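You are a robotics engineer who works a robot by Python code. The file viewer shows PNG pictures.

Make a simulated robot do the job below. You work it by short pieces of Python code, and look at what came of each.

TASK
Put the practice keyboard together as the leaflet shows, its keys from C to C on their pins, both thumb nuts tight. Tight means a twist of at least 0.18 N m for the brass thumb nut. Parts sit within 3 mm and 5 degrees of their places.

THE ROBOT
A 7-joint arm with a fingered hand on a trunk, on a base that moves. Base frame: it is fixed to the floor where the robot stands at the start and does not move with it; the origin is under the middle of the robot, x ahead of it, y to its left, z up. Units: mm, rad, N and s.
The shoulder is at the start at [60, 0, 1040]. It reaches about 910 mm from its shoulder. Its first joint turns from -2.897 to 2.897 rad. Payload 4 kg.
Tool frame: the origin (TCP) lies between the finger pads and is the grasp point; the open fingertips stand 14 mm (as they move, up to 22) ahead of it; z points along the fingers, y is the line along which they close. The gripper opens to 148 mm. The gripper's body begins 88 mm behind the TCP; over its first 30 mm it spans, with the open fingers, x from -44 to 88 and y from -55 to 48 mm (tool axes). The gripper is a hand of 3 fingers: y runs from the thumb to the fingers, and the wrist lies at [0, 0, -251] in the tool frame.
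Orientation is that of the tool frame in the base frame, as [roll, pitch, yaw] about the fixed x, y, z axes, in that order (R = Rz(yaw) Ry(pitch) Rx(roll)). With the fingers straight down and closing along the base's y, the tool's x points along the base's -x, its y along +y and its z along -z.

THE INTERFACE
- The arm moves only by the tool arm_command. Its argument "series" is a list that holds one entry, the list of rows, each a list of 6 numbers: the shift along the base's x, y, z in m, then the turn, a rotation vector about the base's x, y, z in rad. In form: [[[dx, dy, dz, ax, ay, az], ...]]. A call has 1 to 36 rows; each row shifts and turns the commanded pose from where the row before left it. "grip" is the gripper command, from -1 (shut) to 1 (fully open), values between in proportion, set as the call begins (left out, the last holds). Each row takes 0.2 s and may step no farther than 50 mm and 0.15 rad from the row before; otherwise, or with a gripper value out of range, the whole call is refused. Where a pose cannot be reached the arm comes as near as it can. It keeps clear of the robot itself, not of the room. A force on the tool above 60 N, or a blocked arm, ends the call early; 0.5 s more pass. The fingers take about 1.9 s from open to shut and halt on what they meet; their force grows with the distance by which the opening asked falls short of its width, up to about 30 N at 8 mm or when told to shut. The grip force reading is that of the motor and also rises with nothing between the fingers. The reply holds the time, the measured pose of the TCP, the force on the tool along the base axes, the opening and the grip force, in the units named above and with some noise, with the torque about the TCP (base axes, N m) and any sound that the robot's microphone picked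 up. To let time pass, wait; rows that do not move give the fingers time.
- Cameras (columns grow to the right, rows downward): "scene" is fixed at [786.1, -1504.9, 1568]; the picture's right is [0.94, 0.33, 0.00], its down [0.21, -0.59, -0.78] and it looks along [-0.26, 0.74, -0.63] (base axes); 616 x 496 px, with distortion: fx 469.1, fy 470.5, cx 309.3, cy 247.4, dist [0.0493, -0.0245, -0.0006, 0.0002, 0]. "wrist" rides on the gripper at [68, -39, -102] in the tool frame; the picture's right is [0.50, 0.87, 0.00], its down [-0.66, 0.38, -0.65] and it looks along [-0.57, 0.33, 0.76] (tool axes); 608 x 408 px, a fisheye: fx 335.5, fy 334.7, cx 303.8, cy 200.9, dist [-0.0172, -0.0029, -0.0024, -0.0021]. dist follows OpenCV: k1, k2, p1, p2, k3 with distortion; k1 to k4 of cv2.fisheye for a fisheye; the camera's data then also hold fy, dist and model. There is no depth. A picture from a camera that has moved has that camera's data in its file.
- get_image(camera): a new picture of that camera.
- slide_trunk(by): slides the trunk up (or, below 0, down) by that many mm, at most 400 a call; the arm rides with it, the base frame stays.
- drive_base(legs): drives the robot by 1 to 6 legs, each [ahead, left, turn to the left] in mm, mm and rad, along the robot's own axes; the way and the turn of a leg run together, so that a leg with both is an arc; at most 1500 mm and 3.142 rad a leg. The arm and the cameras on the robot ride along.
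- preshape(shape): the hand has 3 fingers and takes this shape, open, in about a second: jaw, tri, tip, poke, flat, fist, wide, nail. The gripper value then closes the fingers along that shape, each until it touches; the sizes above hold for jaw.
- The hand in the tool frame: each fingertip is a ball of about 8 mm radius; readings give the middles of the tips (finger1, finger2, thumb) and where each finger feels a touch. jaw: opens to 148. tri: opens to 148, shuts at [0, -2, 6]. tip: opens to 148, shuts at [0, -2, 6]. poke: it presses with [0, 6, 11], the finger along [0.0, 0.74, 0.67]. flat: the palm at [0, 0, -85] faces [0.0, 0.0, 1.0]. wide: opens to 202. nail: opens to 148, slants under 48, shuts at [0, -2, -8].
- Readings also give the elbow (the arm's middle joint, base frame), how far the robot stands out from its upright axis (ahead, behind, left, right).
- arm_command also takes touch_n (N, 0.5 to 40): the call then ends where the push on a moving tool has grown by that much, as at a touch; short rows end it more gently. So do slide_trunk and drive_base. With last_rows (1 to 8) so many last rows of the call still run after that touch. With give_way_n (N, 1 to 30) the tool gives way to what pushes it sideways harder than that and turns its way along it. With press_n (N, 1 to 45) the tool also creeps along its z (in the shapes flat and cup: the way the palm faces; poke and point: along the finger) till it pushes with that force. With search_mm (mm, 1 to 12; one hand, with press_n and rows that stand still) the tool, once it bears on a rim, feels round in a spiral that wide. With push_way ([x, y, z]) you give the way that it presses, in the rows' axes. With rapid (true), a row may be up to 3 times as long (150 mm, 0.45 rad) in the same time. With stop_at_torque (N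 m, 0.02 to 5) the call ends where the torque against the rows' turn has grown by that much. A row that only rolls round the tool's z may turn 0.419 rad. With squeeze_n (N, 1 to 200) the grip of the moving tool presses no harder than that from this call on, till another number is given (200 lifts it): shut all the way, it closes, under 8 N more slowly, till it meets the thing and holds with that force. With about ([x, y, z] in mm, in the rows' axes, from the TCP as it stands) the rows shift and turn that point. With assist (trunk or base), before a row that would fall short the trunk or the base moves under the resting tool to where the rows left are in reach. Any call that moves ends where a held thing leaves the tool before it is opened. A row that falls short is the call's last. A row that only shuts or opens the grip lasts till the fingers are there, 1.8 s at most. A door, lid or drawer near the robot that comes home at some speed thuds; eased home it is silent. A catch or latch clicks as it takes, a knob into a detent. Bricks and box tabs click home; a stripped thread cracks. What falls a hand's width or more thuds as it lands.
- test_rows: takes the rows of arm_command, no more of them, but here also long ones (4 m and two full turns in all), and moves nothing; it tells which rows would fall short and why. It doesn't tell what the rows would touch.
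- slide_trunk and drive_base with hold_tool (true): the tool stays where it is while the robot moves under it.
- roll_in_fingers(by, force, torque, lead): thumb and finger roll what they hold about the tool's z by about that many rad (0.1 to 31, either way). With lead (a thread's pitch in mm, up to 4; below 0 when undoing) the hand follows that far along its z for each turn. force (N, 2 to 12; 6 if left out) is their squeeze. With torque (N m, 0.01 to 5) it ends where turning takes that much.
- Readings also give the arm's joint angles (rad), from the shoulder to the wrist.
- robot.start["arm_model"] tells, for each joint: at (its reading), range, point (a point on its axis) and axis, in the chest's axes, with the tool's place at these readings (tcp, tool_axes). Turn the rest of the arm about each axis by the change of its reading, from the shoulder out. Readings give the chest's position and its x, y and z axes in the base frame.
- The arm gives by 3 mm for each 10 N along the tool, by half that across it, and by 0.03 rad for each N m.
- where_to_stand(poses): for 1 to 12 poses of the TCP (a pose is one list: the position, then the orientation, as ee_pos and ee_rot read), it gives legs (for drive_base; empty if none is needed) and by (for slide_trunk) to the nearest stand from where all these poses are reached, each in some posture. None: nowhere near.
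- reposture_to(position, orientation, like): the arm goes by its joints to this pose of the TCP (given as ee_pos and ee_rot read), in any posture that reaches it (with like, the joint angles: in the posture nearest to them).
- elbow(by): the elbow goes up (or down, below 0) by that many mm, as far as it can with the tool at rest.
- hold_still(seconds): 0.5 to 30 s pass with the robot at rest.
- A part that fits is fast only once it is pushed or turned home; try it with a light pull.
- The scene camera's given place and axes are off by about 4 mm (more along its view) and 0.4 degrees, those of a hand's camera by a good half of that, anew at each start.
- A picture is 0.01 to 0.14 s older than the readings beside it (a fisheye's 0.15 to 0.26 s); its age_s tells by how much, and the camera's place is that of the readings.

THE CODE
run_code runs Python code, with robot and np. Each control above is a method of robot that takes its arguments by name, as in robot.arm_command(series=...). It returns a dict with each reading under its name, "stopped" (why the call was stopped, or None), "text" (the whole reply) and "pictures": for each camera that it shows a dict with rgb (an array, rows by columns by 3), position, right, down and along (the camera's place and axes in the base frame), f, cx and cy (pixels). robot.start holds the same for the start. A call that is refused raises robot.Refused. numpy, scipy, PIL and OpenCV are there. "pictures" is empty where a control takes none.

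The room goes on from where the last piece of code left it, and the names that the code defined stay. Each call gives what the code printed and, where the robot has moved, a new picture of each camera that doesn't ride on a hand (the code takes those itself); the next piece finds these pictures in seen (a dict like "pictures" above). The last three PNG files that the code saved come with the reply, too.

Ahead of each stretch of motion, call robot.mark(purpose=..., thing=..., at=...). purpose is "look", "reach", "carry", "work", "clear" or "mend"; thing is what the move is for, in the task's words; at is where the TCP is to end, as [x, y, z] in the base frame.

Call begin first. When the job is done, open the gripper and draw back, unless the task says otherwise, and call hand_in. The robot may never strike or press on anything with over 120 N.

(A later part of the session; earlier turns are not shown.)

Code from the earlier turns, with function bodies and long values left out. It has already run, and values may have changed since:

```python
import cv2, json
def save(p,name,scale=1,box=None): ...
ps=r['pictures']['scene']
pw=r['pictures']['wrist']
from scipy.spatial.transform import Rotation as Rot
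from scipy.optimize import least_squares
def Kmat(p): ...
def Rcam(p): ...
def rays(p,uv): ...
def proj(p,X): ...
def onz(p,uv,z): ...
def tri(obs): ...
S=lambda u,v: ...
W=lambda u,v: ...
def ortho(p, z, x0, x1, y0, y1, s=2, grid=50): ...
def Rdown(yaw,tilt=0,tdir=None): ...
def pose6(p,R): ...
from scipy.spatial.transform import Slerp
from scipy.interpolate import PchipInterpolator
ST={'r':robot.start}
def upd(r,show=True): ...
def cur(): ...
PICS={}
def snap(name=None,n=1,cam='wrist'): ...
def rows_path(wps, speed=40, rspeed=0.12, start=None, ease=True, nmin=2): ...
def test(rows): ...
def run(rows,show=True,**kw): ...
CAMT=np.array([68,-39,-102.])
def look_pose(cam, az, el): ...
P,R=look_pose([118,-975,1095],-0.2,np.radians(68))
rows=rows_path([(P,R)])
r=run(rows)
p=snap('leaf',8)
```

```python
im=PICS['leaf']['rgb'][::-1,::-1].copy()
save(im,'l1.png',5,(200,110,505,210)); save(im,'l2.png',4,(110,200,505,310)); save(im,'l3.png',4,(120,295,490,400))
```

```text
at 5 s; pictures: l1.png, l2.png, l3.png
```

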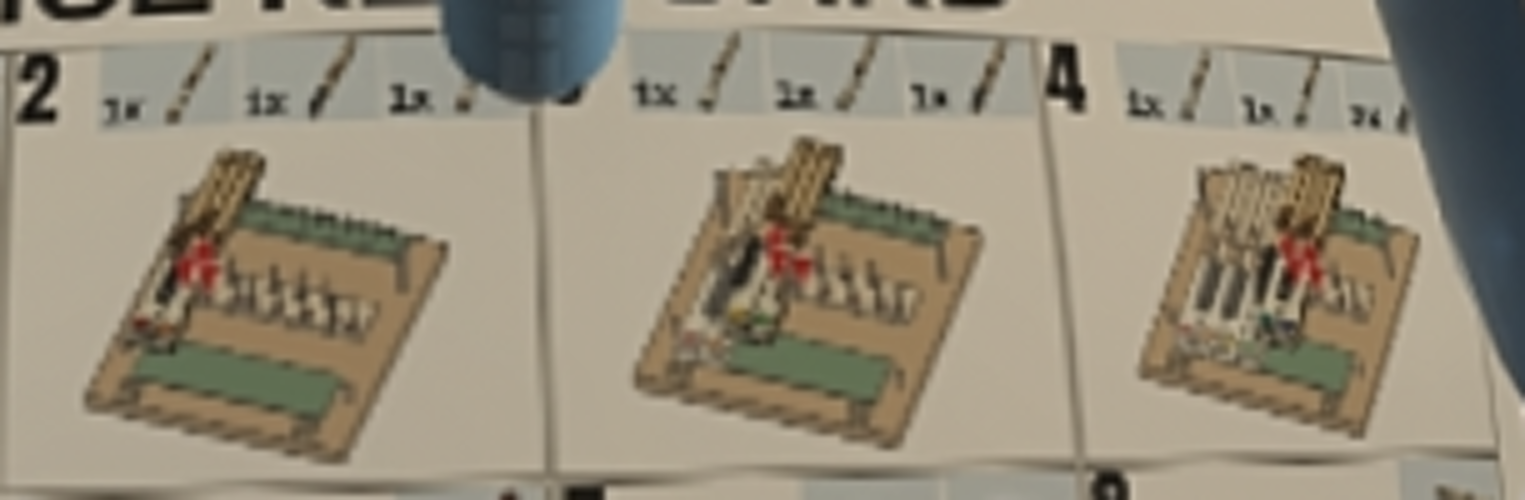

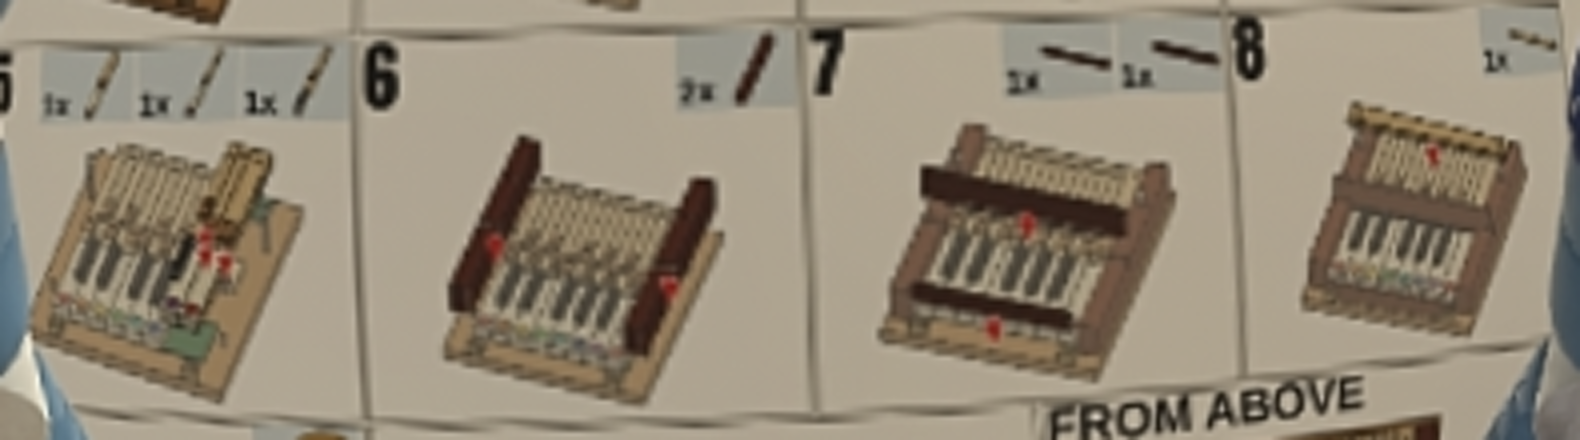

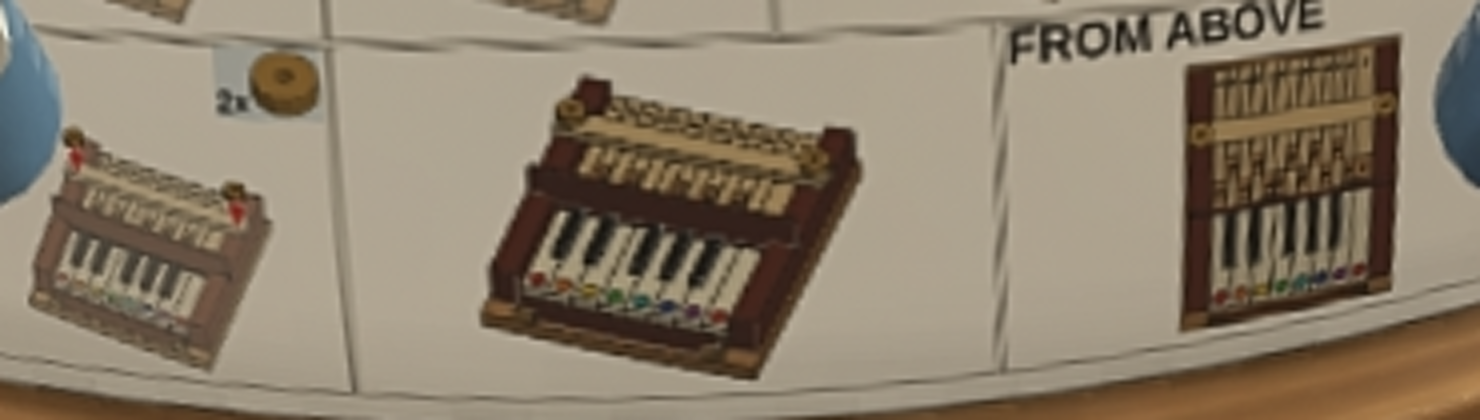

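```python
np.set_printoptions(precision=4)
for i in range(4):
    p=robot.get_image(camera='wrist')['pictures']['wrist']; print(p['position'],p['right'],p['along'],p['age_s'])
P,R=cur()
print(R.inv().apply(p['position']-P),R.inv().apply(p['right']),R.inv().apply(p['down']),R.inv().apply(p['along']))
R=Rot.from_euler('xyz',[-3.141,0,3.031]);p=PICS['a1']
print(R.inv().apply(p['position']-np.array([254.8,-720.3,1168.3])),R.inv().apply(p['right']),R.inv().apply(p['down']),R.inv().apply(p['along']))
print(ST['r'].keys())
t=robot.test_rows(series=[[[0,0,0,0,0,0]]]); print({k:v for k,v in t.items() if k!='pictures'})
np.set_printoptions(precision=2)
a=[robot.get_image(camera='wrist')['pictures']['wrist']['rgb'].astype(float) for i in range(2)]
print(np.std(a[0]-a[1])/1.41)
```

```text
[ 118.7 -974.  1096.3] [0.1999 0.9799 0.0031] [ 0.9091 -0.1843 -0.3736] 0.157
[ 118.7 -974.  1096.3] [0.1999 0.9799 0.0031] [ 0.9091 -0.1843 -0.3736] 0.157
[ 118.7 -974.  1096.3] [0.1999 0.9799 0.0031] [ 0.9091 -0.1843 -0.3736] 0.157
[ 118.7 -974.  1096.3] [0.1999 0.9799 0.0031] [ 0.9091 -0.1843 -0.3736] 0.157
[  67.1134  -39.3343 -103.0274] [ 0.499   0.8667 -0.0008] [-0.657   0.3777 -0.6525] [-0.5651  0.3261  0.7578]
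[  67.8737  -38.4865 -102.4772] [ 0.4986  0.8669 -0.0011] [-0.6566  0.3768 -0.6533] [-0.566   0.3266  0.757 ]
dict_keys(['stopped', 'text', 't', 'ee_pos', 'ee_rot', 'wrist_force', 'moment', 'width', 'gripper_force', 'shape', 'fingertips', 'joint angles', 'elbow', "joints allow a turn about the tool's z of", 'trunk travel left (down, up)', 'robot x, y, heading', 'stands out', 'chest position', 'chest axes', 'pictures'])
{'stopped': None, 'text': 'every row is in reach\nfingertips at the last pose, as now bent (base frame): [[214.0, -921.0, 1016.0], [307.0, -1013.0, 1072.0], [185.0, -1061.0, 1016.0]]', 'every row is in reach': '', 'fingertips at the last pose, as now bent (base frame)': [[214.0, -921.0, 1016.0], [307.0, -1013.0, 1072.0], [185.0, -1061.0, 1016.0]]}
2.6337182568265742
at 5 s; pictures: scene
```

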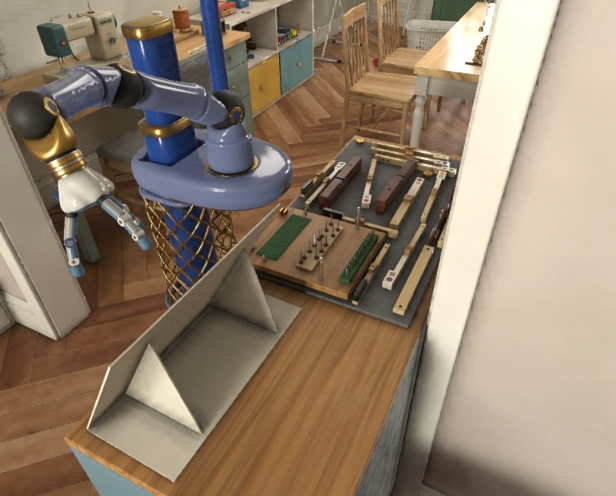

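```python
c30,s30=np.cos(np.pi/6),.5
RCT=np.array([[0.4990,0.8666,-0.0005],[-0.6563,0.3775,-0.6533],[-0.5660,0.3263,0.7571]]).T
u_,s_,vt_=np.linalg.svd(RCT); RCT=u_@vt_
CAMT=np.array([67.6,-39,-102.8])
CAL=[]
def toolpose(p):
    R=Rot.from_matrix(Rcam(p)@RCT.T); return p['position']-R.apply(CAMT),R
def here():
    p=robot.get_image(camera='wrist')['pictures']['wrist']
    P,R=cur(); CAL.append((P,R,p['position'].copy(),Rcam(p)))
    return toolpose(p)
YAW=-0.11
rows=rows_path([([290,-790,1035],Rdown(-.3,.15,-.3)),([395,-690,1000],Rdown(YAW))],start=here()); test(rows)
robot.mark(purpose='reach',thing='the low C key',at=[545,-240,850])
r=run(rows); print(r['joint angles'],r["joints allow a turn about the tool's z of"]); print(here()[0])
p=snap('k1',6); save(p,'w.png',2.5)
```

```text
11 every row is in reach
fingertips at the last pose, as now bent (base frame): [[329.0, -642.0, 994.0], [470.0, -658.0, 993.0], [386.0, -772.0, 994.0]]
{'t': 7.8, 'stopped': None, 'ee_pos': [394.1, -688.1, 997.6], 'ee_rot': [-3.14, -0.006, 3.026], 'wrist_force': [0.4, 0.1, -0.5], 'moment': [0.01, -0.01, -0.02], 'width': 148.2, 'gripper_force': 0.1}
[-1.388, -0.583, -1.745, 1.82, -0.607, 1.272, -1.759] [5.061, -1.745]
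[ 393.23 -688.81  997.89]
at 8 s; pictures: scene, w.png
```

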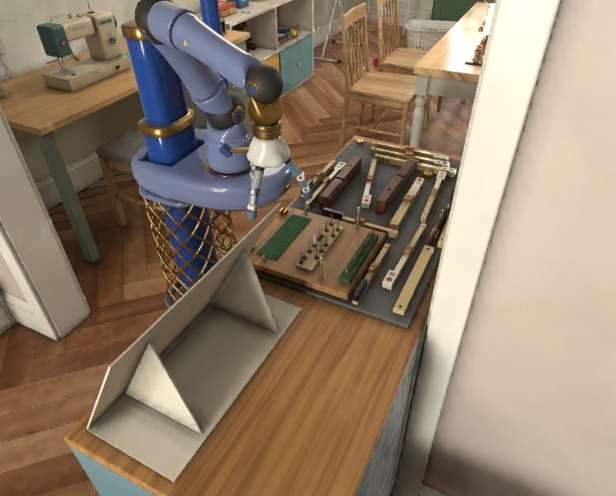

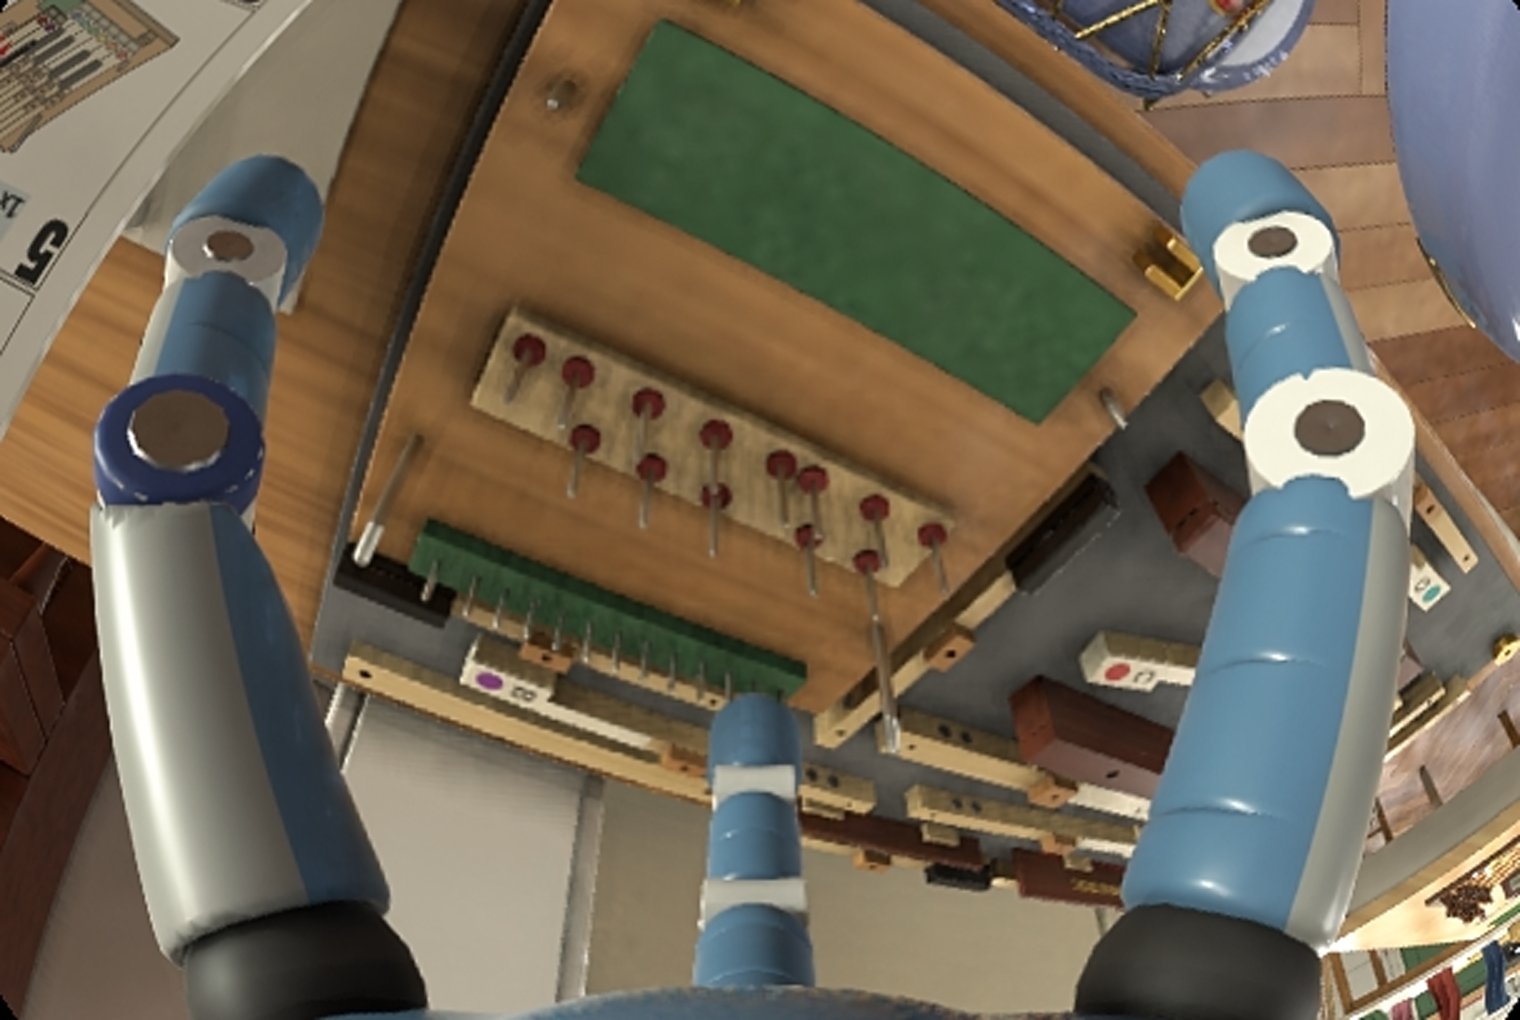

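```python
CMD=[None]
def goto(wps,speed=40,rspeed=.12,show=True,dry=False,**kw):
    rows=rows_path(wps,speed,rspeed,start=here())
    t=robot.test_rows(series=[rows[:36]])
    if 'every row is in reach' not in t['text'] or dry:
        print(len(rows),t['text'])
        return None
    r=run(rows,show,**kw)
    P,R=here()
    if show: print('err',P-np.array(wps[-1][0]),np.round((R*wps[-1][1].inv()).as_rotvec()*1000,1),'j',r['joint angles'])
    return r
goto([([490,-600,990],Rdown(0.15))]); p=snap('k2',6); save(p,'w1.png',2.5)
goto([([545,-430,990],Rdown(0.8))]); p=snap('k3',6); save(p,'w2.png',2.5)
```

```text
{'t': 9.2, 'stopped': None, 'ee_pos': [490.3, -601.5, 991.6], 'ee_rot': [-3.139, -0.002, -2.989], 'wrist_force': [0.8, -0.1, -0.1], 'moment': [-0.01, -0.03, 0.05], 'width': 148.2, 'gripper_force': 0.0}
err [ 0.93 -1.81  0.96] [-1.7 -0.7  3.2] j [-1.766, -0.639, -1.794, 1.765, -0.654, 1.285, -1.702]
{'t': 11.0, 'stopped': None, 'ee_pos': [545.8, -429.8, 989.7], 'ee_rot': [3.141, -0.004, -2.344], 'wrist_force': [-0.1, -0.6, -0.6], 'moment': [0.01, 0.0, -0.02], 'width': 148.2, 'gripper_force': 0.1}
err [0.71 1.16 1.08] [ 0.3  2.3 -1.6] j [-2.159, -0.703, -1.712, 1.773, -0.721, 1.328, -1.868]
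at 11 s; pictures: scene, w1.png, w2.png
```

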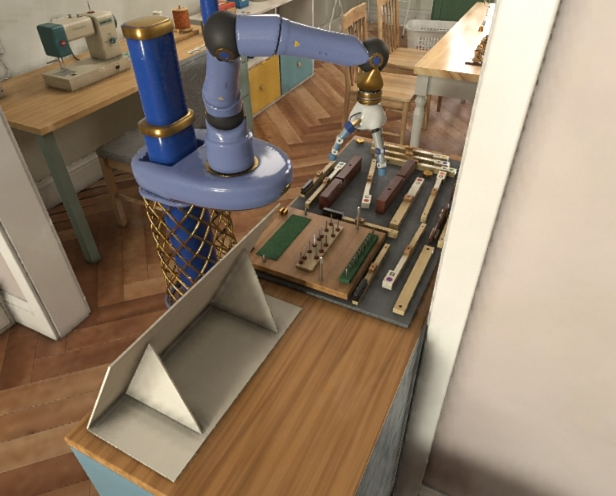

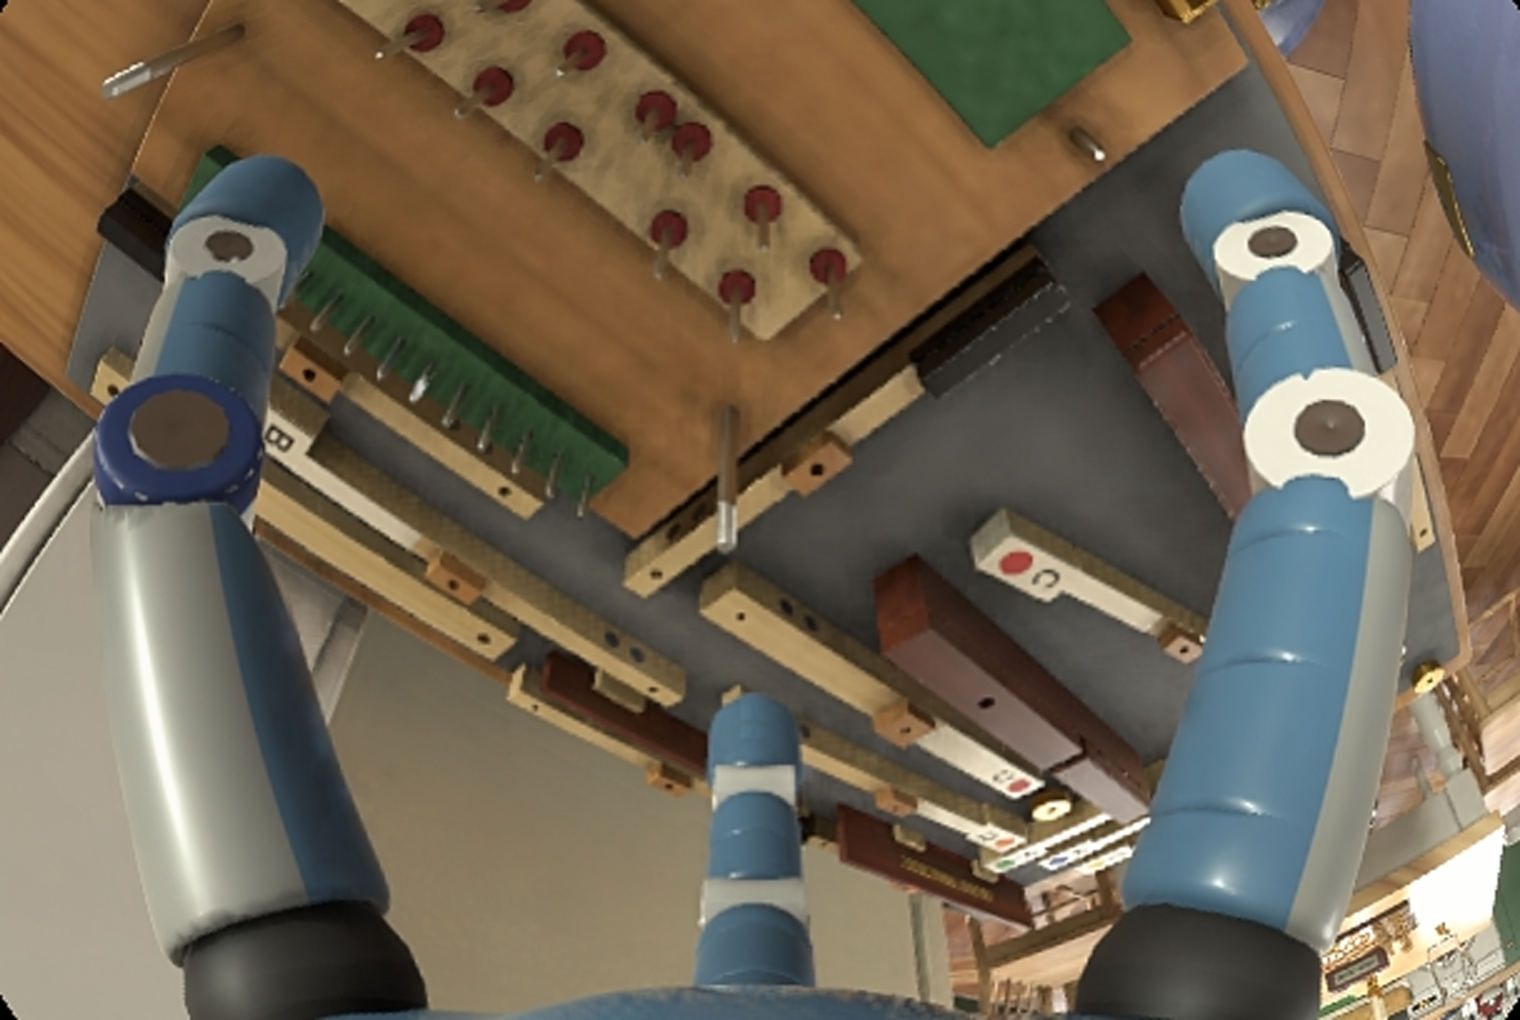

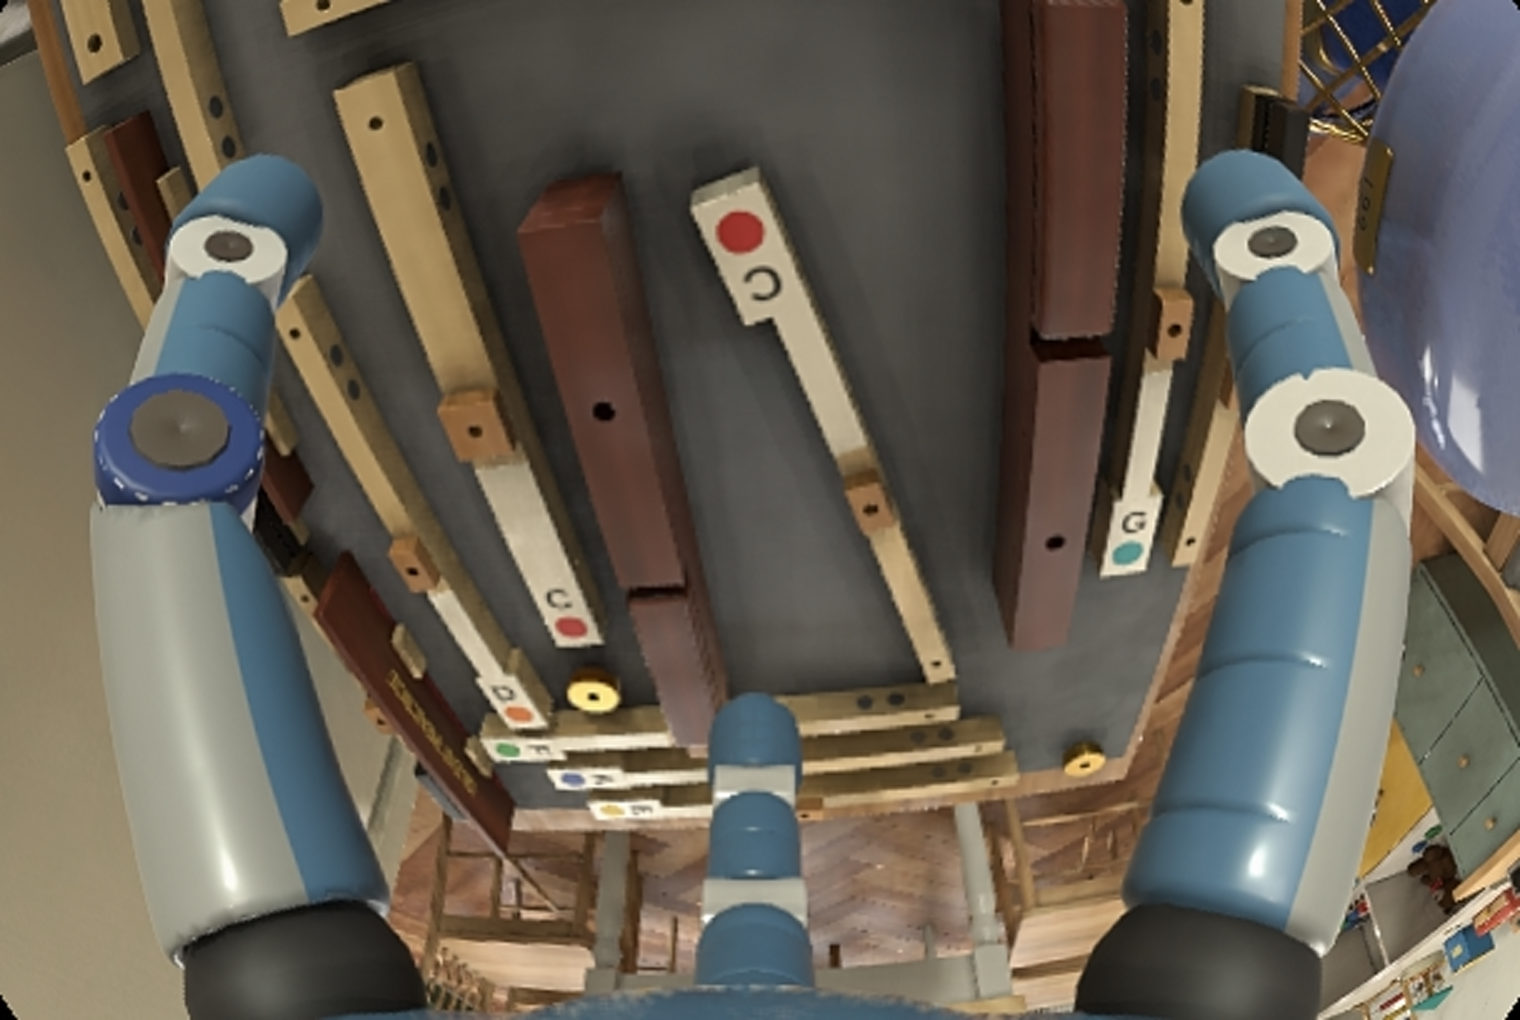

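```python
PICS['start']=pw
W25=lambda u,v:((u+.5)/2.5-.5,(v+.5)/2.5-.5)
# finger mask for open hand
hm=np.zeros((1020,1520),np.uint8)
cv2.fillPoly(hm,[np.array([[265,140],[335,190],[330,260],[290,320],[280,480],[400,880],[440,980],[690,975],[695,690],[755,680],[812,700],[825,975],[1065,985],[1115,870],[1215,500],[1225,400],[1170,200],[1240,135],[1330,190],[1430,400],[1420,600],[1335,1020],[150,1020],[80,500],[85,400],[160,210]])],255)
HM=cv2.resize(hm,(608,408))>0
def ortho_map(p,z,x0,x1,y0,y1,s):
    xs=np.arange(x1,x0,-1/s); ys=np.arange(y1,y0,-1/s)
    XX,YY=np.meshgrid(xs,ys,indexing='ij')
    return proj(p,np.c_[XX.ravel(),YY.ravel(),np.full(XX.size,z)]).astype(np.float32).reshape(*XX.shape,2)
sift=cv2.SIFT_create(contrastThreshold=0.015)
def feats(p,z=845,s=1.5,box=(330,860,-820,30)):
    uv=ortho_map(p,z,*box,s)
    im=cv2.remap(p['rgb'],uv[...,0],uv[...,1],cv2.INTER_CUBIC)
    ok=cv2.remap((~HM).astype(np.uint8),uv[...,0],uv[...,1],cv2.INTER_NEAREST)
    ok=cv2.erode(ok,np.ones((9,9),np.uint8))
    k,d=sift.detectAndCompute(cv2.cvtColor(im,cv2.COLOR_RGB2GRAY),ok)
    pt=np.array([q.pt for q in k]); X=np.c_[box[1]-pt[:,1]/s,box[3]-pt[:,0]/s,np.full(len(pt),z)]
    return X,proj(p,X),d,np.array([q.size for q in k])
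names=['start','a1','k1','k2','k3']
F={n:feats(PICS[n]) for n in names}
def match(a,b):
    Xa,ua,da,sa=F[a];Xb,ub,db,sb=F[b]
    D=np.linalg.norm(da[:,None]-db[None],axis=2); far=np.linalg.norm(Xa[:,None]-Xb[None],axis=2)>18; D[far]=1e4
    out=[]
    for i in range(len(Xa)):
        j=np.argmin(D[i]); s=np.sort(D[i])
        if s[0]<260 and s[0]<.75*s[1] and np.argmin(D[:,j])==i and sa[i]<25: out.append((a,ua[i],b,ub[j]))
    return out
M=[]
for i,a in enumerate(names):
    for b in names[i+1:]:
        m=match(a,b); print(a,b,len(m)); M+=m
def corr(p,x):
    q=dict(p); Rc=Rcam(p); Rt=Rc@RCT.T
    q['position']=p['position']+Rt@x[:3]
    R2=Rc@Rot.from_rotvec(x[3:6]/1000).as_matrix()
    q['right'],q['down'],q['along']=R2.T
    return q
def epi(x,M):
    Q={n:corr(PICS[n],x) for n in set([m[0] for m in M]+[m[2] for m in M])}; res=[]
    from collections import defaultdict
    G=defaultdict(list)
    for m in M: G[(m[0],m[2])].append(m)
    for (a,b),ms in G.items():
        da=rays(Q[a],[m[1] for m in ms]); db=rays(Q[b],[m[3] for m in ms]); t=Q[b]['position']-Q[a]['position']; t/=np.linalg.norm(t)
        e=np.einsum('ij,ij->i',np.cross(da,db),np.tile(t,(len(da),1)))
        res.append(335*e/np.sqrt(np.sum(np.cross(t,da)**2,1)+np.sum(np.cross(t,db)**2,1)))
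    return np.concatenate(res)
f=lambda x:np.r_[epi(x,M)/.3,x[:3]/2.5,x[3:]/4.5]
sol=least_squares(f,np.zeros(6),loss='cauchy'); print(sol.x,np.median(abs(epi(np.zeros(6),M))),np.median(abs(epi(sol.x,M))),np.sqrt(np.diag(np.linalg.inv(sol.jac.T@sol.jac))))
```

```text
start a1 106
start k1 46
start k2 37
start k3 58
a1 k1 169
a1 k2 74
a1 k3 43
k1 k2 98
k1 k3 28
k2 k3 66
[ 2.49  1.8   1.09 -5.75  2.84  8.66] 1.183712539563128 0.4883429081874915 [0.41 0.37 3.3  0.5  0.57 0.27]
at 11 s; pictures: none, as the robot has not moved
```

```python
XC=sol.x.copy()
def sphere_outline(p,C,r,n=60):
    d=C-p['position']; L=np.linalg.norm(d); d/=L; a=np.cross(d,[0.3,0.5,0.8]); a/=np.linalg.norm(a); b=np.cross(d,a)
    t=np.linspace(0,2*np.pi,n); return proj(p,C+r*(np.outer(np.cos(t),a)+np.outer(np.sin(t),b)))
def crop(p,box,s,lines=(),pts=(),gamma=1.0):
    im=p['rgb']; x0,y0,x1,y1=[int(v) for v in box]
    M_=np.array([[s,0,(-x0+.5)*s-.5],[0,s,(-y0+.5)*s-.5]],float)
    im=cv2.warpAffine(im,M_,(int((x1-x0)*s),int((y1-y0)*s)),flags=cv2.INTER_CUBIC)
    if gamma!=1: im=(255*(im/255.)**gamma).astype(np.uint8)
    T=lambda uv:(np.asarray(uv).reshape(-1,2)-[x0,y0]+.5)*s-.5
    for uv,c in lines: cv2.polylines(im,[np.clip(T(uv)*16,-1e6,1e6).round().astype(np.int32)],False,c,1,cv2.LINE_AA,4)
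    for uv,c in pts:
        for q in T(uv):
            if abs(q).max()<1e4: cv2.circle(im,tuple((q*16).round().astype(int)),24,c,-1,cv2.LINE_AA,4)
    return im
p=PICS['k3']; P,R=toolpose(p); tips=np.array(ST['r']['fingertips']); print(tips)
q=corr(p,XC); ims=[]
for t in tips:
    C=P+R.apply(t); c=proj(p,C)[0].round()
    ims.append(crop(p,(c[0]-36,c[1]-36,c[0]+36,c[1]+36),7,[(sphere_outline(p,C,8),(255,0,0)),(sphere_outline(q,C,8),(0,255,0))]))
save(np.hstack(ims),'t.png')
print(np.mean([R.inv().apply(c-P) for P,R,c,Rc in CAL],0),len(CAL))
```

```text
[[ 71.7  41.4   5.6]
 [-70.9  41.4   6.8]
 [ -0.2 -81.7   5.8]]
[  67.63  -39.49 -102.79] 6
at 11 s; pictures: t.png
```

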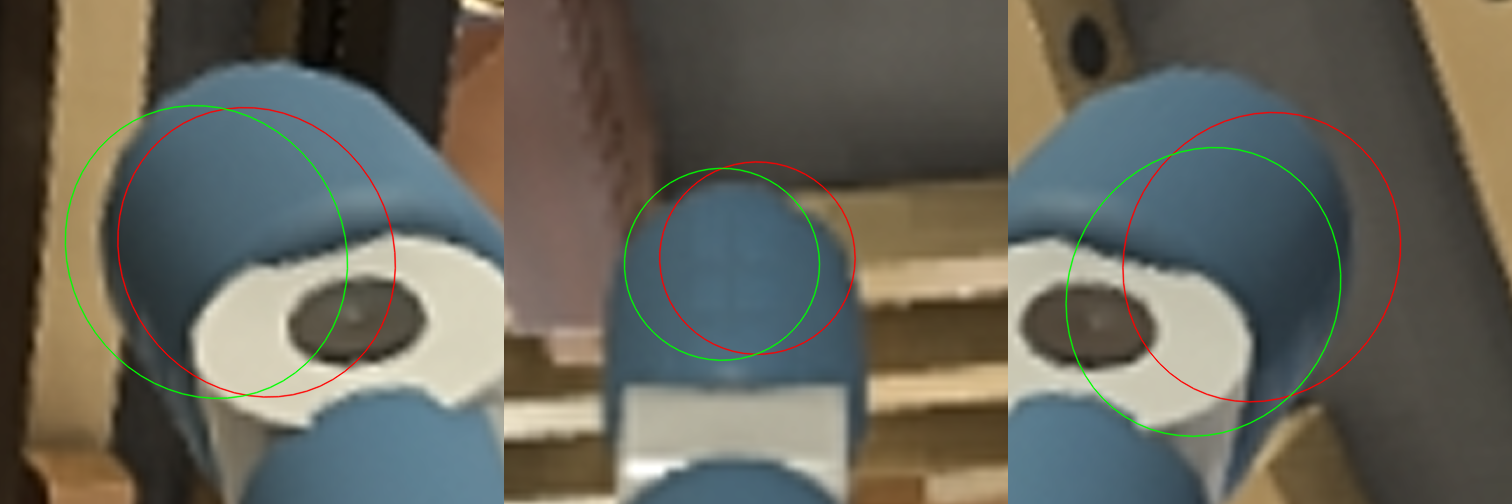

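```python
def patch(p,X,half=8,s=6,yaw=0):
    g=np.arange(-half,half+1e-6,1/s); A,B=np.meshgrid(-g,-g,indexing='ij')
    c,s_=np.cos(yaw),np.sin(yaw)
    pts=np.c_[X[0]+c*A.ravel()-s_*B.ravel(),X[1]+s_*A.ravel()+c*B.ravel(),np.full(A.size,X[2])]
    uv=proj(p,pts).astype(np.float32).reshape(*A.shape,2)
    return cv2.remap(p['rgb'].astype(np.float32),uv[...,0],uv[...,1],cv2.INTER_CUBIC),pts.reshape(*A.shape,3),uv
def blob(p,X,rad,search=3.0,kind='dark'):
    # centre of a round blob of radius rad on the horizontal plane through X
    s=6; half=rad*1.6+search+1
    im,pts,uv=patch(p,X,half,s)
    k=int(rad*1.6*s); g=np.arange(-k,k+1)/s; rr=np.hypot(*np.meshgrid(g,g))
    inn=np.clip((rad-rr)*2+.5,0,1); out=np.clip((rad*1.5-rr)*2+.5,0,1)-inn
    T=(inn/inn.sum()-out/out.sum()).astype(np.float32)
    if kind=='dark': sc=-cv2.filter2D(im.mean(2),-1,T)
    elif kind=='red': sc=cv2.filter2D(im[...,0]-1.3*im[...,1],-1,T)
    else: sc=-cv2.filter2D(im.min(2),-1,T)
    n=sc.shape[0]; c=n//2; m=np.hypot(*np.meshgrid(np.arange(n)-c,np.arange(n)-c))>search*s; s2=sc.copy(); s2[m]=-1e9
    i,j=np.unravel_index(np.argmax(s2),sc.shape)
    di=np.clip((sc[i-1,j]-sc[i+1,j])/(2*(sc[i-1,j]-2*sc[i,j]+sc[i+1,j])-1e-9),-1,1); dj=np.clip((sc[i,j-1]-sc[i,j+1])/(2*(sc[i,j-1]-2*sc[i,j]+sc[i,j+1])-1e-9),-1,1)
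    Y=pts[i,j]+np.array([-di/s,-dj/s,0])
    return Y,proj(p,Y)[0],sc[i,j]
Q={n:corr(PICS[n],XC) for n in PICS}
hand={
'Cdot':dict(k2=(1016,562),k3=(740,232),k1=(1117,671)),
'Cbal':dict(k2=(1184,649),k3=(870,508)),
'C2back':dict(k2=(741,616),k3=(375,123)),
'C2bal':dict(k2=(905,730),k3=(475,431),k1=(1055,797)),
'C2dot':dict(k2=(1019,786),k3=(571,627)),
'ch2hole':dict(k2=(986,703),k3=(603,411),k1=(1113,773)),
'b2back':dict(k2=(656,573),k3=(323,5)),
'b2bal':dict(k2=(817,468),k1=(954,652)),
'b3bal':dict(k2=(308,375),k1=(546,658)),
'Bbal':dict(k2=(453,583),k1=(685,768)),
'railL':dict(k2=(483,638),k3=(95,43)),
'railR':dict(k2=(113,388),k1=(361,674)),
'b4back':dict(k2=(535,707),k3=(87,176)),
'Dbal':dict(k2=(894,804),k3=(412,571)),
'Ddot':dict(k2=(1005,842),k3=(519,714)),
'nut2':dict(k2=(1051,808),k3=(592,696)),
'nut1':dict(k2=(1428,679),k3=(1085,762),k1=(1506,651)),
'Gdot':dict(k3=(1128,552),k1=(1430,593)),
}
X0={}
for n,o in hand.items():
    X,e=tri([(Q[k],W25(*v)) for k,v in o.items()]); X0[n]=X; print(n,X,np.array(e).ravel())
```

```text
Cdot [ 552.37 -408.8   849.65] [-0.5  0.9  0.2 -0.5  0.4 -0.5]
Cbal [ 533.17 -290.2   855.67] [-0.5 -0.   0.7  0.4]
C2back [ 650.92 -480.35  847.73] [ 0. -0. -0. -0.]
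C2bal [ 661.44 -367.67  860.08] [-0.3  0.8  0.1 -0.4  0.3 -0.5]
C2dot [ 675.56 -248.71  849.82] [-0.5  0.1  0.7  0.2]
ch2hole [ 607.04 -371.98  876.09] [-0.4  0.5  0.5 -0.1  0.1 -0.2]
b2back [ 652.67 -524.29  846.11] [ 0.2 -0.1 -0.2 -0. ]
b2bal [ 559.13 -515.75  860.59] [ 0.9  0.2 -0.7  0. ]
b3bal [ 639.73 -688.1   857.94] [-0.2  0.1  0.1 -0.1]
Bbal [ 697.83 -597.15  863.07] [-0.5  0.1  0.3 -0.2]
railL [ 750.33 -563.12  840.53] [ 0.4 -0.3 -0.6  0.1]
railR [ 724.59 -781.33  841.  ] [-1.3  0.7  0.9 -0.8]
b4back [ 777.25 -518.85  846.71] [ 0.4 -0.4 -0.7  0.1]
Dbal [ 732.19 -301.32  850.65] [-0.1  0.   0.1  0. ]
Ddot [ 733.25 -188.84  849.68] [-0.6  0.1  0.8  0.2]
nut2 [ 695.24 -181.59  838.33] [-0.6  0.1  0.7  0.2]
nut1 [435.74 -41.78 846.68] [-0.8  0.9  0.5 -0.5  0.5 -0.5]
Gdot [ 426.63 -232.13  851.82] [-0.3 -0.4  0.3  0.1]
at 11 s; pictures: none, as the robot has not moved
```

```python
wk1=dict(C=(932,536),Cs=(866,562),D=(874,508),Ds=(808,536),E=(813,480),F=(781,464),Fs=(716,496),G=(716,434),Gs=(651,468),A=(648,403),As=(584,439),B=(577,371),C2=(529,349))
wk2=dict(C=(828,267),Cs=(737,288),D=(762,204),Ds=(668,229),E=(691,141),F=(656,110),Fs=(563,142),G=(584,50),Gs=(492,87),As=(424,32))
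for n in wk2:
    X,e=tri([(Q['k1'],W25(*wk1[n])),(Q['k2'],W25(*wk2[n]))]); print(n,X,np.array(e).ravel())
for n,a,b in [('tipC',(946,595),(838,317)),('tipCs',(876,620),(736,343)),('tipD',(882,565),(764,249)),('tipDs',(812,594),(659,277)),('tipFs',(712,555),(537,180)),('tipGs',(642,526),(456,115)),('tipAs',(571,497),(377,56)),('studLtop',(892,750),(726,548)),('studRtop',(361,562),(108,92)),('studRbase',(417,437),(241,33)),('dowelLtop',(1123,423),(1099,155)),('dowelLbase',(1105,395),(1076,134)),('feltcorner',(1036,424),(989,148)),('feltcorner2',(1137,314),(1130,39)),('boardBL',(822,722),(634,540)),('backpinC',(776,712),(580,517)),('backrail',(806,682),(628,467))]:
    X,e=tri([(Q['k1'],W25(*a)),(Q['k2'],W25(*b))]); print(n,X,np.array(e).ravel())
save(crop(PICS['k1'],(130,190,380,320),6),'c1.png'); save(crop(PICS['k2'],(100,40,360,250),6),'c2.png')
```

```text
C [ 497.18 -565.74  862.95] [-0.   0.   0.1  0. ]
Cs [ 520.15 -582.84  862.54] [ 0.3 -0.  -0.4 -0. ]
D [ 493.84 -593.7   861.99] [ 0. -0. -0. -0.]
Ds [ 517.06 -610.52  861.59] [ 0. -0. -0. -0.]
E [ 490.54 -621.34  862.07] [-0.2  0.   0.3  0. ]
F [ 489.25 -634.66  860.64] [-0.1  0.   0.2  0. ]
Fs [ 512.38 -650.95  860.97] [-0.1  0.   0.1 -0. ]
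G [ 486.23 -661.31  860.11] [-0.2  0.1  0.3 -0. ]
Gs [ 509.97 -677.65  859.85] [-0.1  0.   0.2 -0. ]
As [ 506.3  -704.38  859.99] [ 0.1 -0.  -0.1  0. ]
tipC [ 497.1  -565.47  894.76] [-0.  0.  0.  0.]
tipCs [ 522.17 -580.8   891.36] [ 0.1 -0.  -0.2 -0. ]
tipD [ 495.4  -592.65  890.77] [ 0.5 -0.  -0.7 -0.1]
tipDs [ 518.81 -609.39  890.58] [ 0.3 -0.1 -0.4 -0. ]
tipFs [ 513.9  -650.79  891.04] [-0.  0.  0. -0.]
tipGs [ 510.   -677.91  891.56] [-0.2  0.1  0.3 -0. ]
tipAs [ 506.66 -704.25  892.15] [-0.6  0.3  0.8 -0.1]
studLtop [ 566.4  -550.76  917.43] [ 0.6 -0.  -0.9 -0.1]
studRtop [ 539.92 -766.59  917.46] [ 0.1 -0.  -0.1  0. ]
studRbase [ 541.97 -767.72  845.15] [ 0.5 -0.3 -0.6  0.2]
dowelLtop [ 415.67 -533.84  871.74] [-0.3 -0.1  0.4  0.1]
dowelLbase [ 415.53 -535.58  855.06] [-0.4 -0.1  0.5  0.2]
feltcorner [ 438.17 -552.53  854.84] [ 0.2  0.  -0.2 -0.1]
feltcorner2 [ 381.76 -545.6   855.33] [-0.5 -0.1  0.6  0.2]
boardBL [ 625.3  -550.93  865.79] [ 0.2 -0.  -0.2  0. ]
backpinC [ 634.52 -571.16  858.76] [ 0.5 -0.1 -0.6  0. ]
backrail [ 597.05 -572.46  866.15] [ 0.8 -0.2 -1.1 -0. ]
at 11 s; pictures: c1.png, c2.png
```

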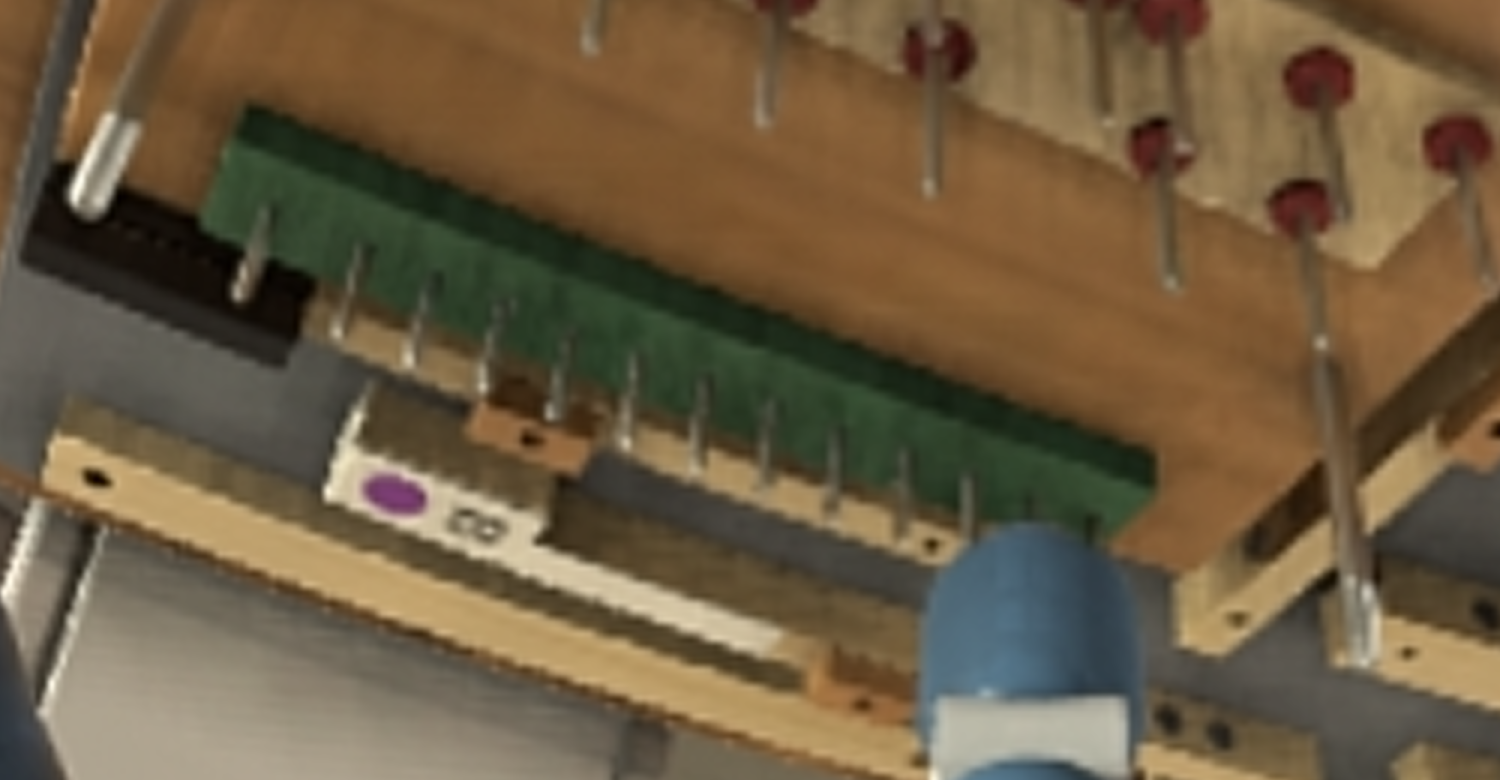

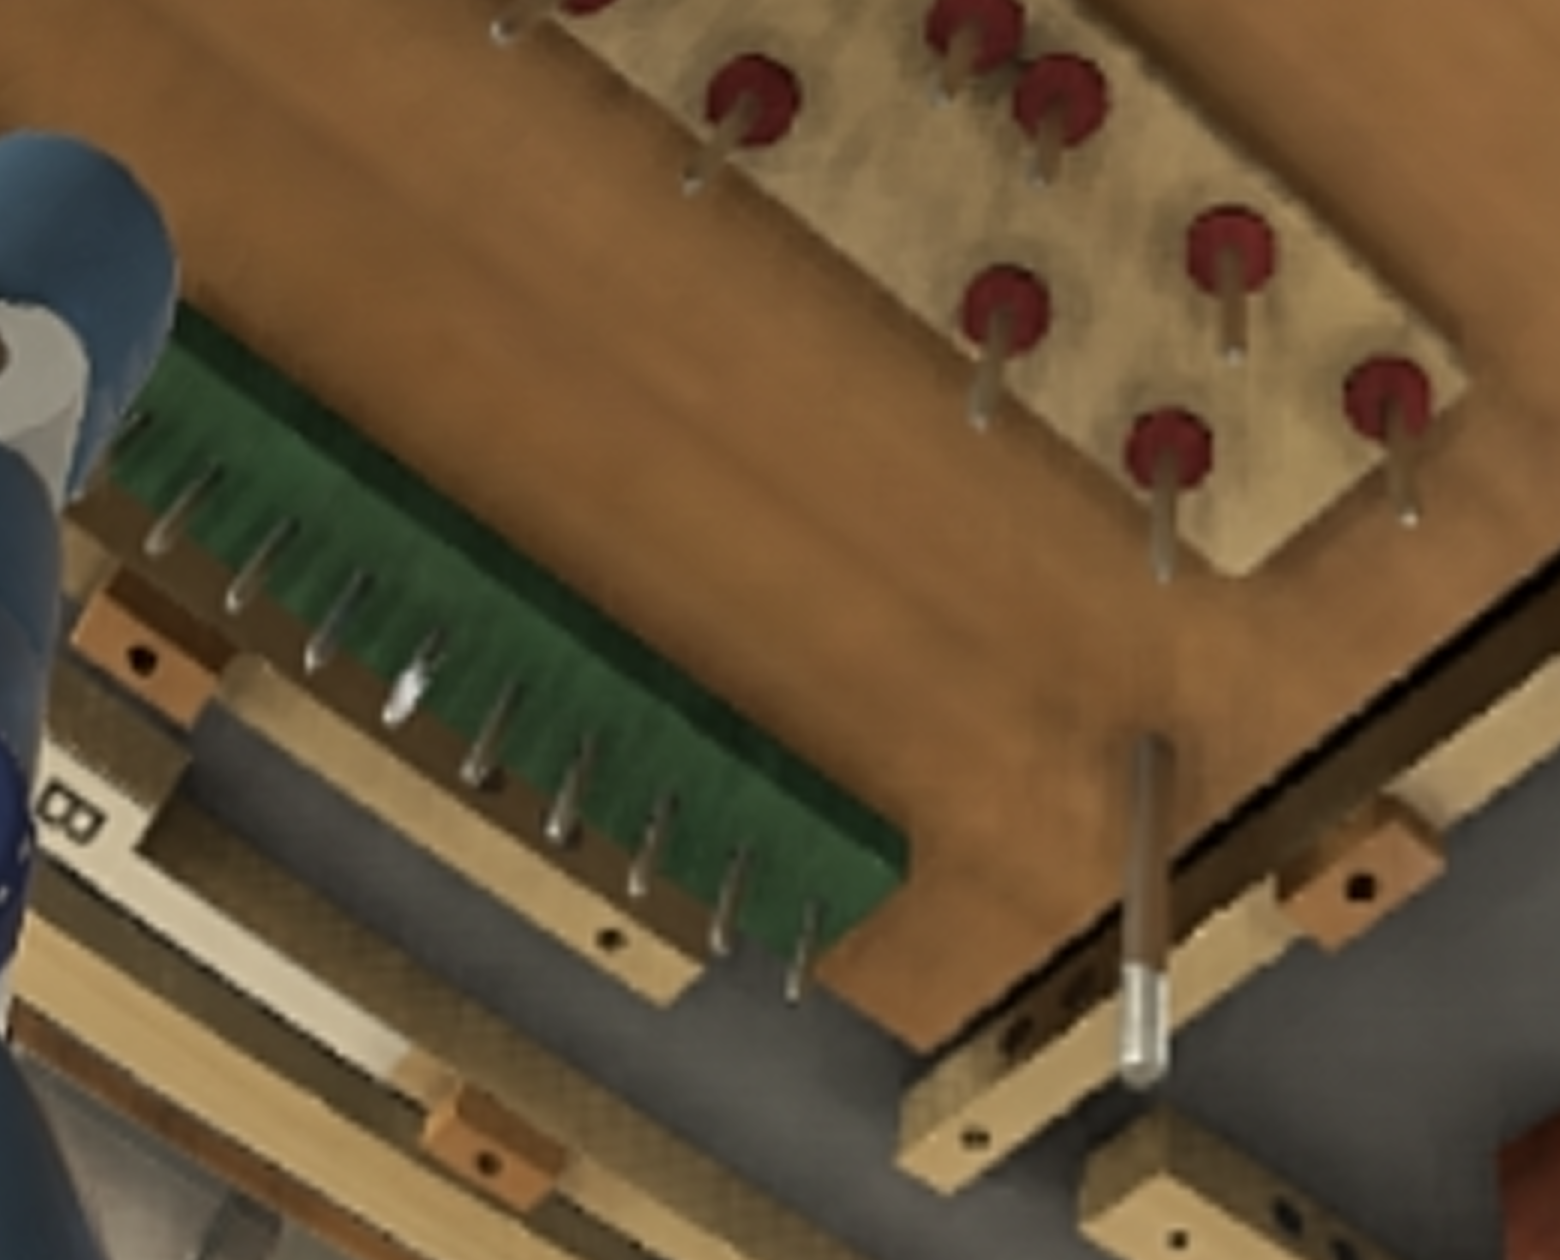

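```python
ZG=dict(dot=849,back=847.5,btn=858,wash=861,cheek=876,rail=841,nut=838)
FE={}
def addf(n,cls,view,uv25): FE[n]=dict(cls=cls,X=onz(Q[view],W25(*uv25),ZG[cls])[0])
for n,uv in wk1.items(): addf('w'+n,'wash','k1',uv)
for n,cls,v,uv in [('Cdot','dot','k3',(740,232)),('Cbal','btn','k3',(870,508)),('Cback','back','k3',(936,663)),('C2back','back','k3',(375,123)),('C2bal','btn','k3',(475,431)),('C2dot','dot','k3',(571,627)),('ch2','cheek','k3',(603,411)),('ch1','cheek','k3',(1055,542)),('Dback','back','k3',(294,333)),('Dbal','btn','k3',(412,571)),('Ddot','dot','k3',(519,714)),('Gbal','btn','k3',(1174,330)),('Gdot','dot','k3',(1128,552)),('Gback','back','k3',(1186,1)),('b1back','back','k3',(1190,541)),('Fdot','dot','k3',(508,749)),('Adot','dot','k3',(573,778)),('Edot','dot','k3',(612,810)),('b4back','back','k3',(87,176)),('railL','rail','k3',(95,43)),('railR','rail','k1',(361,674)),('b2back','back','k2',(656,573)),('b2bal','btn','k2',(817,468)),('b3bal','btn','k2',(308,375)),('b3back','back','k2',(504,491)),('Bbal','btn','k2',(453,583)),('Bback','back','k2',(654,689)),('Bdot','dot','k1',(488,681))]:
    addf(n,cls,v,uv)
RAD=dict(dot=7,back=2.2,btn=2.2,wash=5.5,cheek=3,rail=3)
KIND=dict(dot='col',back='dark',btn='dark',wash='red',cheek='dark',rail='dark')
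def detect(views,Q,search=3.0):
    OB=[];tiles=[]
    for n,f in FE.items():
        for v in views:
            uv=proj(Q[v],f['X'])[0]
            if not(6<uv[0]<602 and 5<uv[1]<402) or HM[int(uv[1]),int(uv[0])]: continue
            d=f['X']-Q[v]['position']; L=np.linalg.norm(d)
            if RAD[f['cls']]*335/L*(-d[2]/L)<1.15: continue
            Y,uv2,sc=blob(Q[v],f['X'],RAD[f['cls']],search,KIND[f['cls']])
            if sc<18 or np.linalg.norm(Y-f['X'])>search-.2: continue
            OB.append((n,v,uv2,sc))
    return OB
OB=detect(names,Q,4.5); print(len(OB))
def BA(OB,views,sp=0.3,sr=0.7):
    fn=sorted(set(o[0] for o in OB)); cl=sorted(set(FE[n]['cls'] for n in fn))
    x0=np.r_[XC,[ZG[c] for c in cl],np.zeros(6*len(views)),np.ravel([FE[n]['X'][:2] for n in fn])]
    def unpack(x):
        z=dict(zip(cl,x[6:6+len(cl)])); o=6+len(cl); dv=x[o:o+6*len(views)].reshape(-1,6); xy=x[o+6*len(views):].reshape(-1,2)
        return x[:6],z,dv,{n:np.r_[xy[i],z[FE[n]['cls']]] for i,n in enumerate(fn)}
    def res(x,full=True):
        xc,z,dv,X=unpack(x); r=[]
        for i,v in enumerate(views):
            q=corr(PICS[v],xc+dv[i]); o=[a for a in OB if a[1]==v]
            if o: r.append((proj(q,[X[a[0]] for a in o])-[a[2] for a in o]).ravel()/.2)
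        r=np.concatenate(r)
        if not full: return r*.2
        return np.r_[r,xc[:3]/2.5,xc[3:]/4.5,(dv[:,:3]/sp).ravel(),(dv[:,3:]/sr).ravel()]
    s=least_squares(res,x0,loss='soft_l1')
    print('median px',np.median(abs(res(s.x,False))),'sd',np.sqrt(np.diag(np.linalg.inv(s.jac.T@s.jac)))[:6+len(cl)])
    return unpack(s.x)
for sp,sr in((.02,.05),(.3,.7),(1,2)):
    xc,z,dv,XF=BA(OB,names,sp,sr); print(xc,z); print(dv)
```

```text
84
median px 0.11036466436330983 sd [0.51 0.39 2.61 0.62 0.63 0.45 2.7  2.64 2.65 2.63 2.83 2.65]
[ 3.1   2.32  0.62 -5.97  2.19  8.95] {'back': np.float64(848.976172558641), 'btn': np.float64(859.6939428305069), 'cheek': np.float64(876.761140372175), 'dot': np.float64(851.8354660869169), 'rail': np.float64(842.5931917109526), 'wash': np.float64(860.7120597594826)}
[[ 0.   -0.   -0.    0.01 -0.01 -0.  ]
 [-0.    0.01 -0.   -0.02  0.03 -0.01]
 [ 0.01 -0.01  0.01  0.03 -0.   -0.01]
 [-0.01  0.   -0.   -0.03 -0.02  0.02]
 [ 0.    0.    0.    0.01  0.01 -0.01]]
median px 0.05851492950455395 sd [0.93 0.82 2.5  1.25 1.18 1.4  2.64 2.57 2.57 2.57 2.68 2.59]
[ 2.87  4.18  0.04 -0.6   1.14  6.52] {'back': np.float64(848.8456551807969), 'btn': np.float64(858.8928912929612), 'cheek': np.float64(875.7129935386171), 'dot': np.float64(850.4142472385628), 'rail': np.float64(841.2655354762462), 'wash': np.float64(860.0247213669061)}
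[[ 0.09 -0.08 -0.02  0.59 -0.14 -0.19]
 [-0.05  0.33 -0.19 -2.    0.48  0.06]
 [ 0.14 -0.13 -0.03  0.18  0.31 -0.45]
 [-0.39 -0.01  0.21 -0.77 -0.46  6.  ]
 [ 0.1   0.02  0.05  0.83 -0.13 -0.11]]
median px 0.048336816904480884 sd [1.68 1.94 2.5  1.81 2.2  2.68 2.83 2.76 2.75 2.78 2.91 2.78]
[ 1.59  3.44 -0.01 -0.52  1.39  4.83] {'back': np.float64(848.53456165295), 'btn': np.float64(858.4746622574384), 'cheek': np.float64(875.1957861633016), 'dot': np.float64(849.8619919510147), 'rail': np.float64(841.3560838356237), 'wash': np.float64(859.6239741137937)}
[[ 0.48 -0.06  0.05  0.86  0.56 -0.26]
 [-0.09  0.53 -0.64 -1.75  0.27  0.05]
 [-0.25 -0.08 -0.02  0.21  0.79 -0.73]
 [-0.41  0.04  0.68 -1.66 -0.78  5.44]
 [ 0.57 -0.05 -0.05  2.25 -0.58 -0.34]]
at 11 s; pictures: none, as the robot has not moved
```

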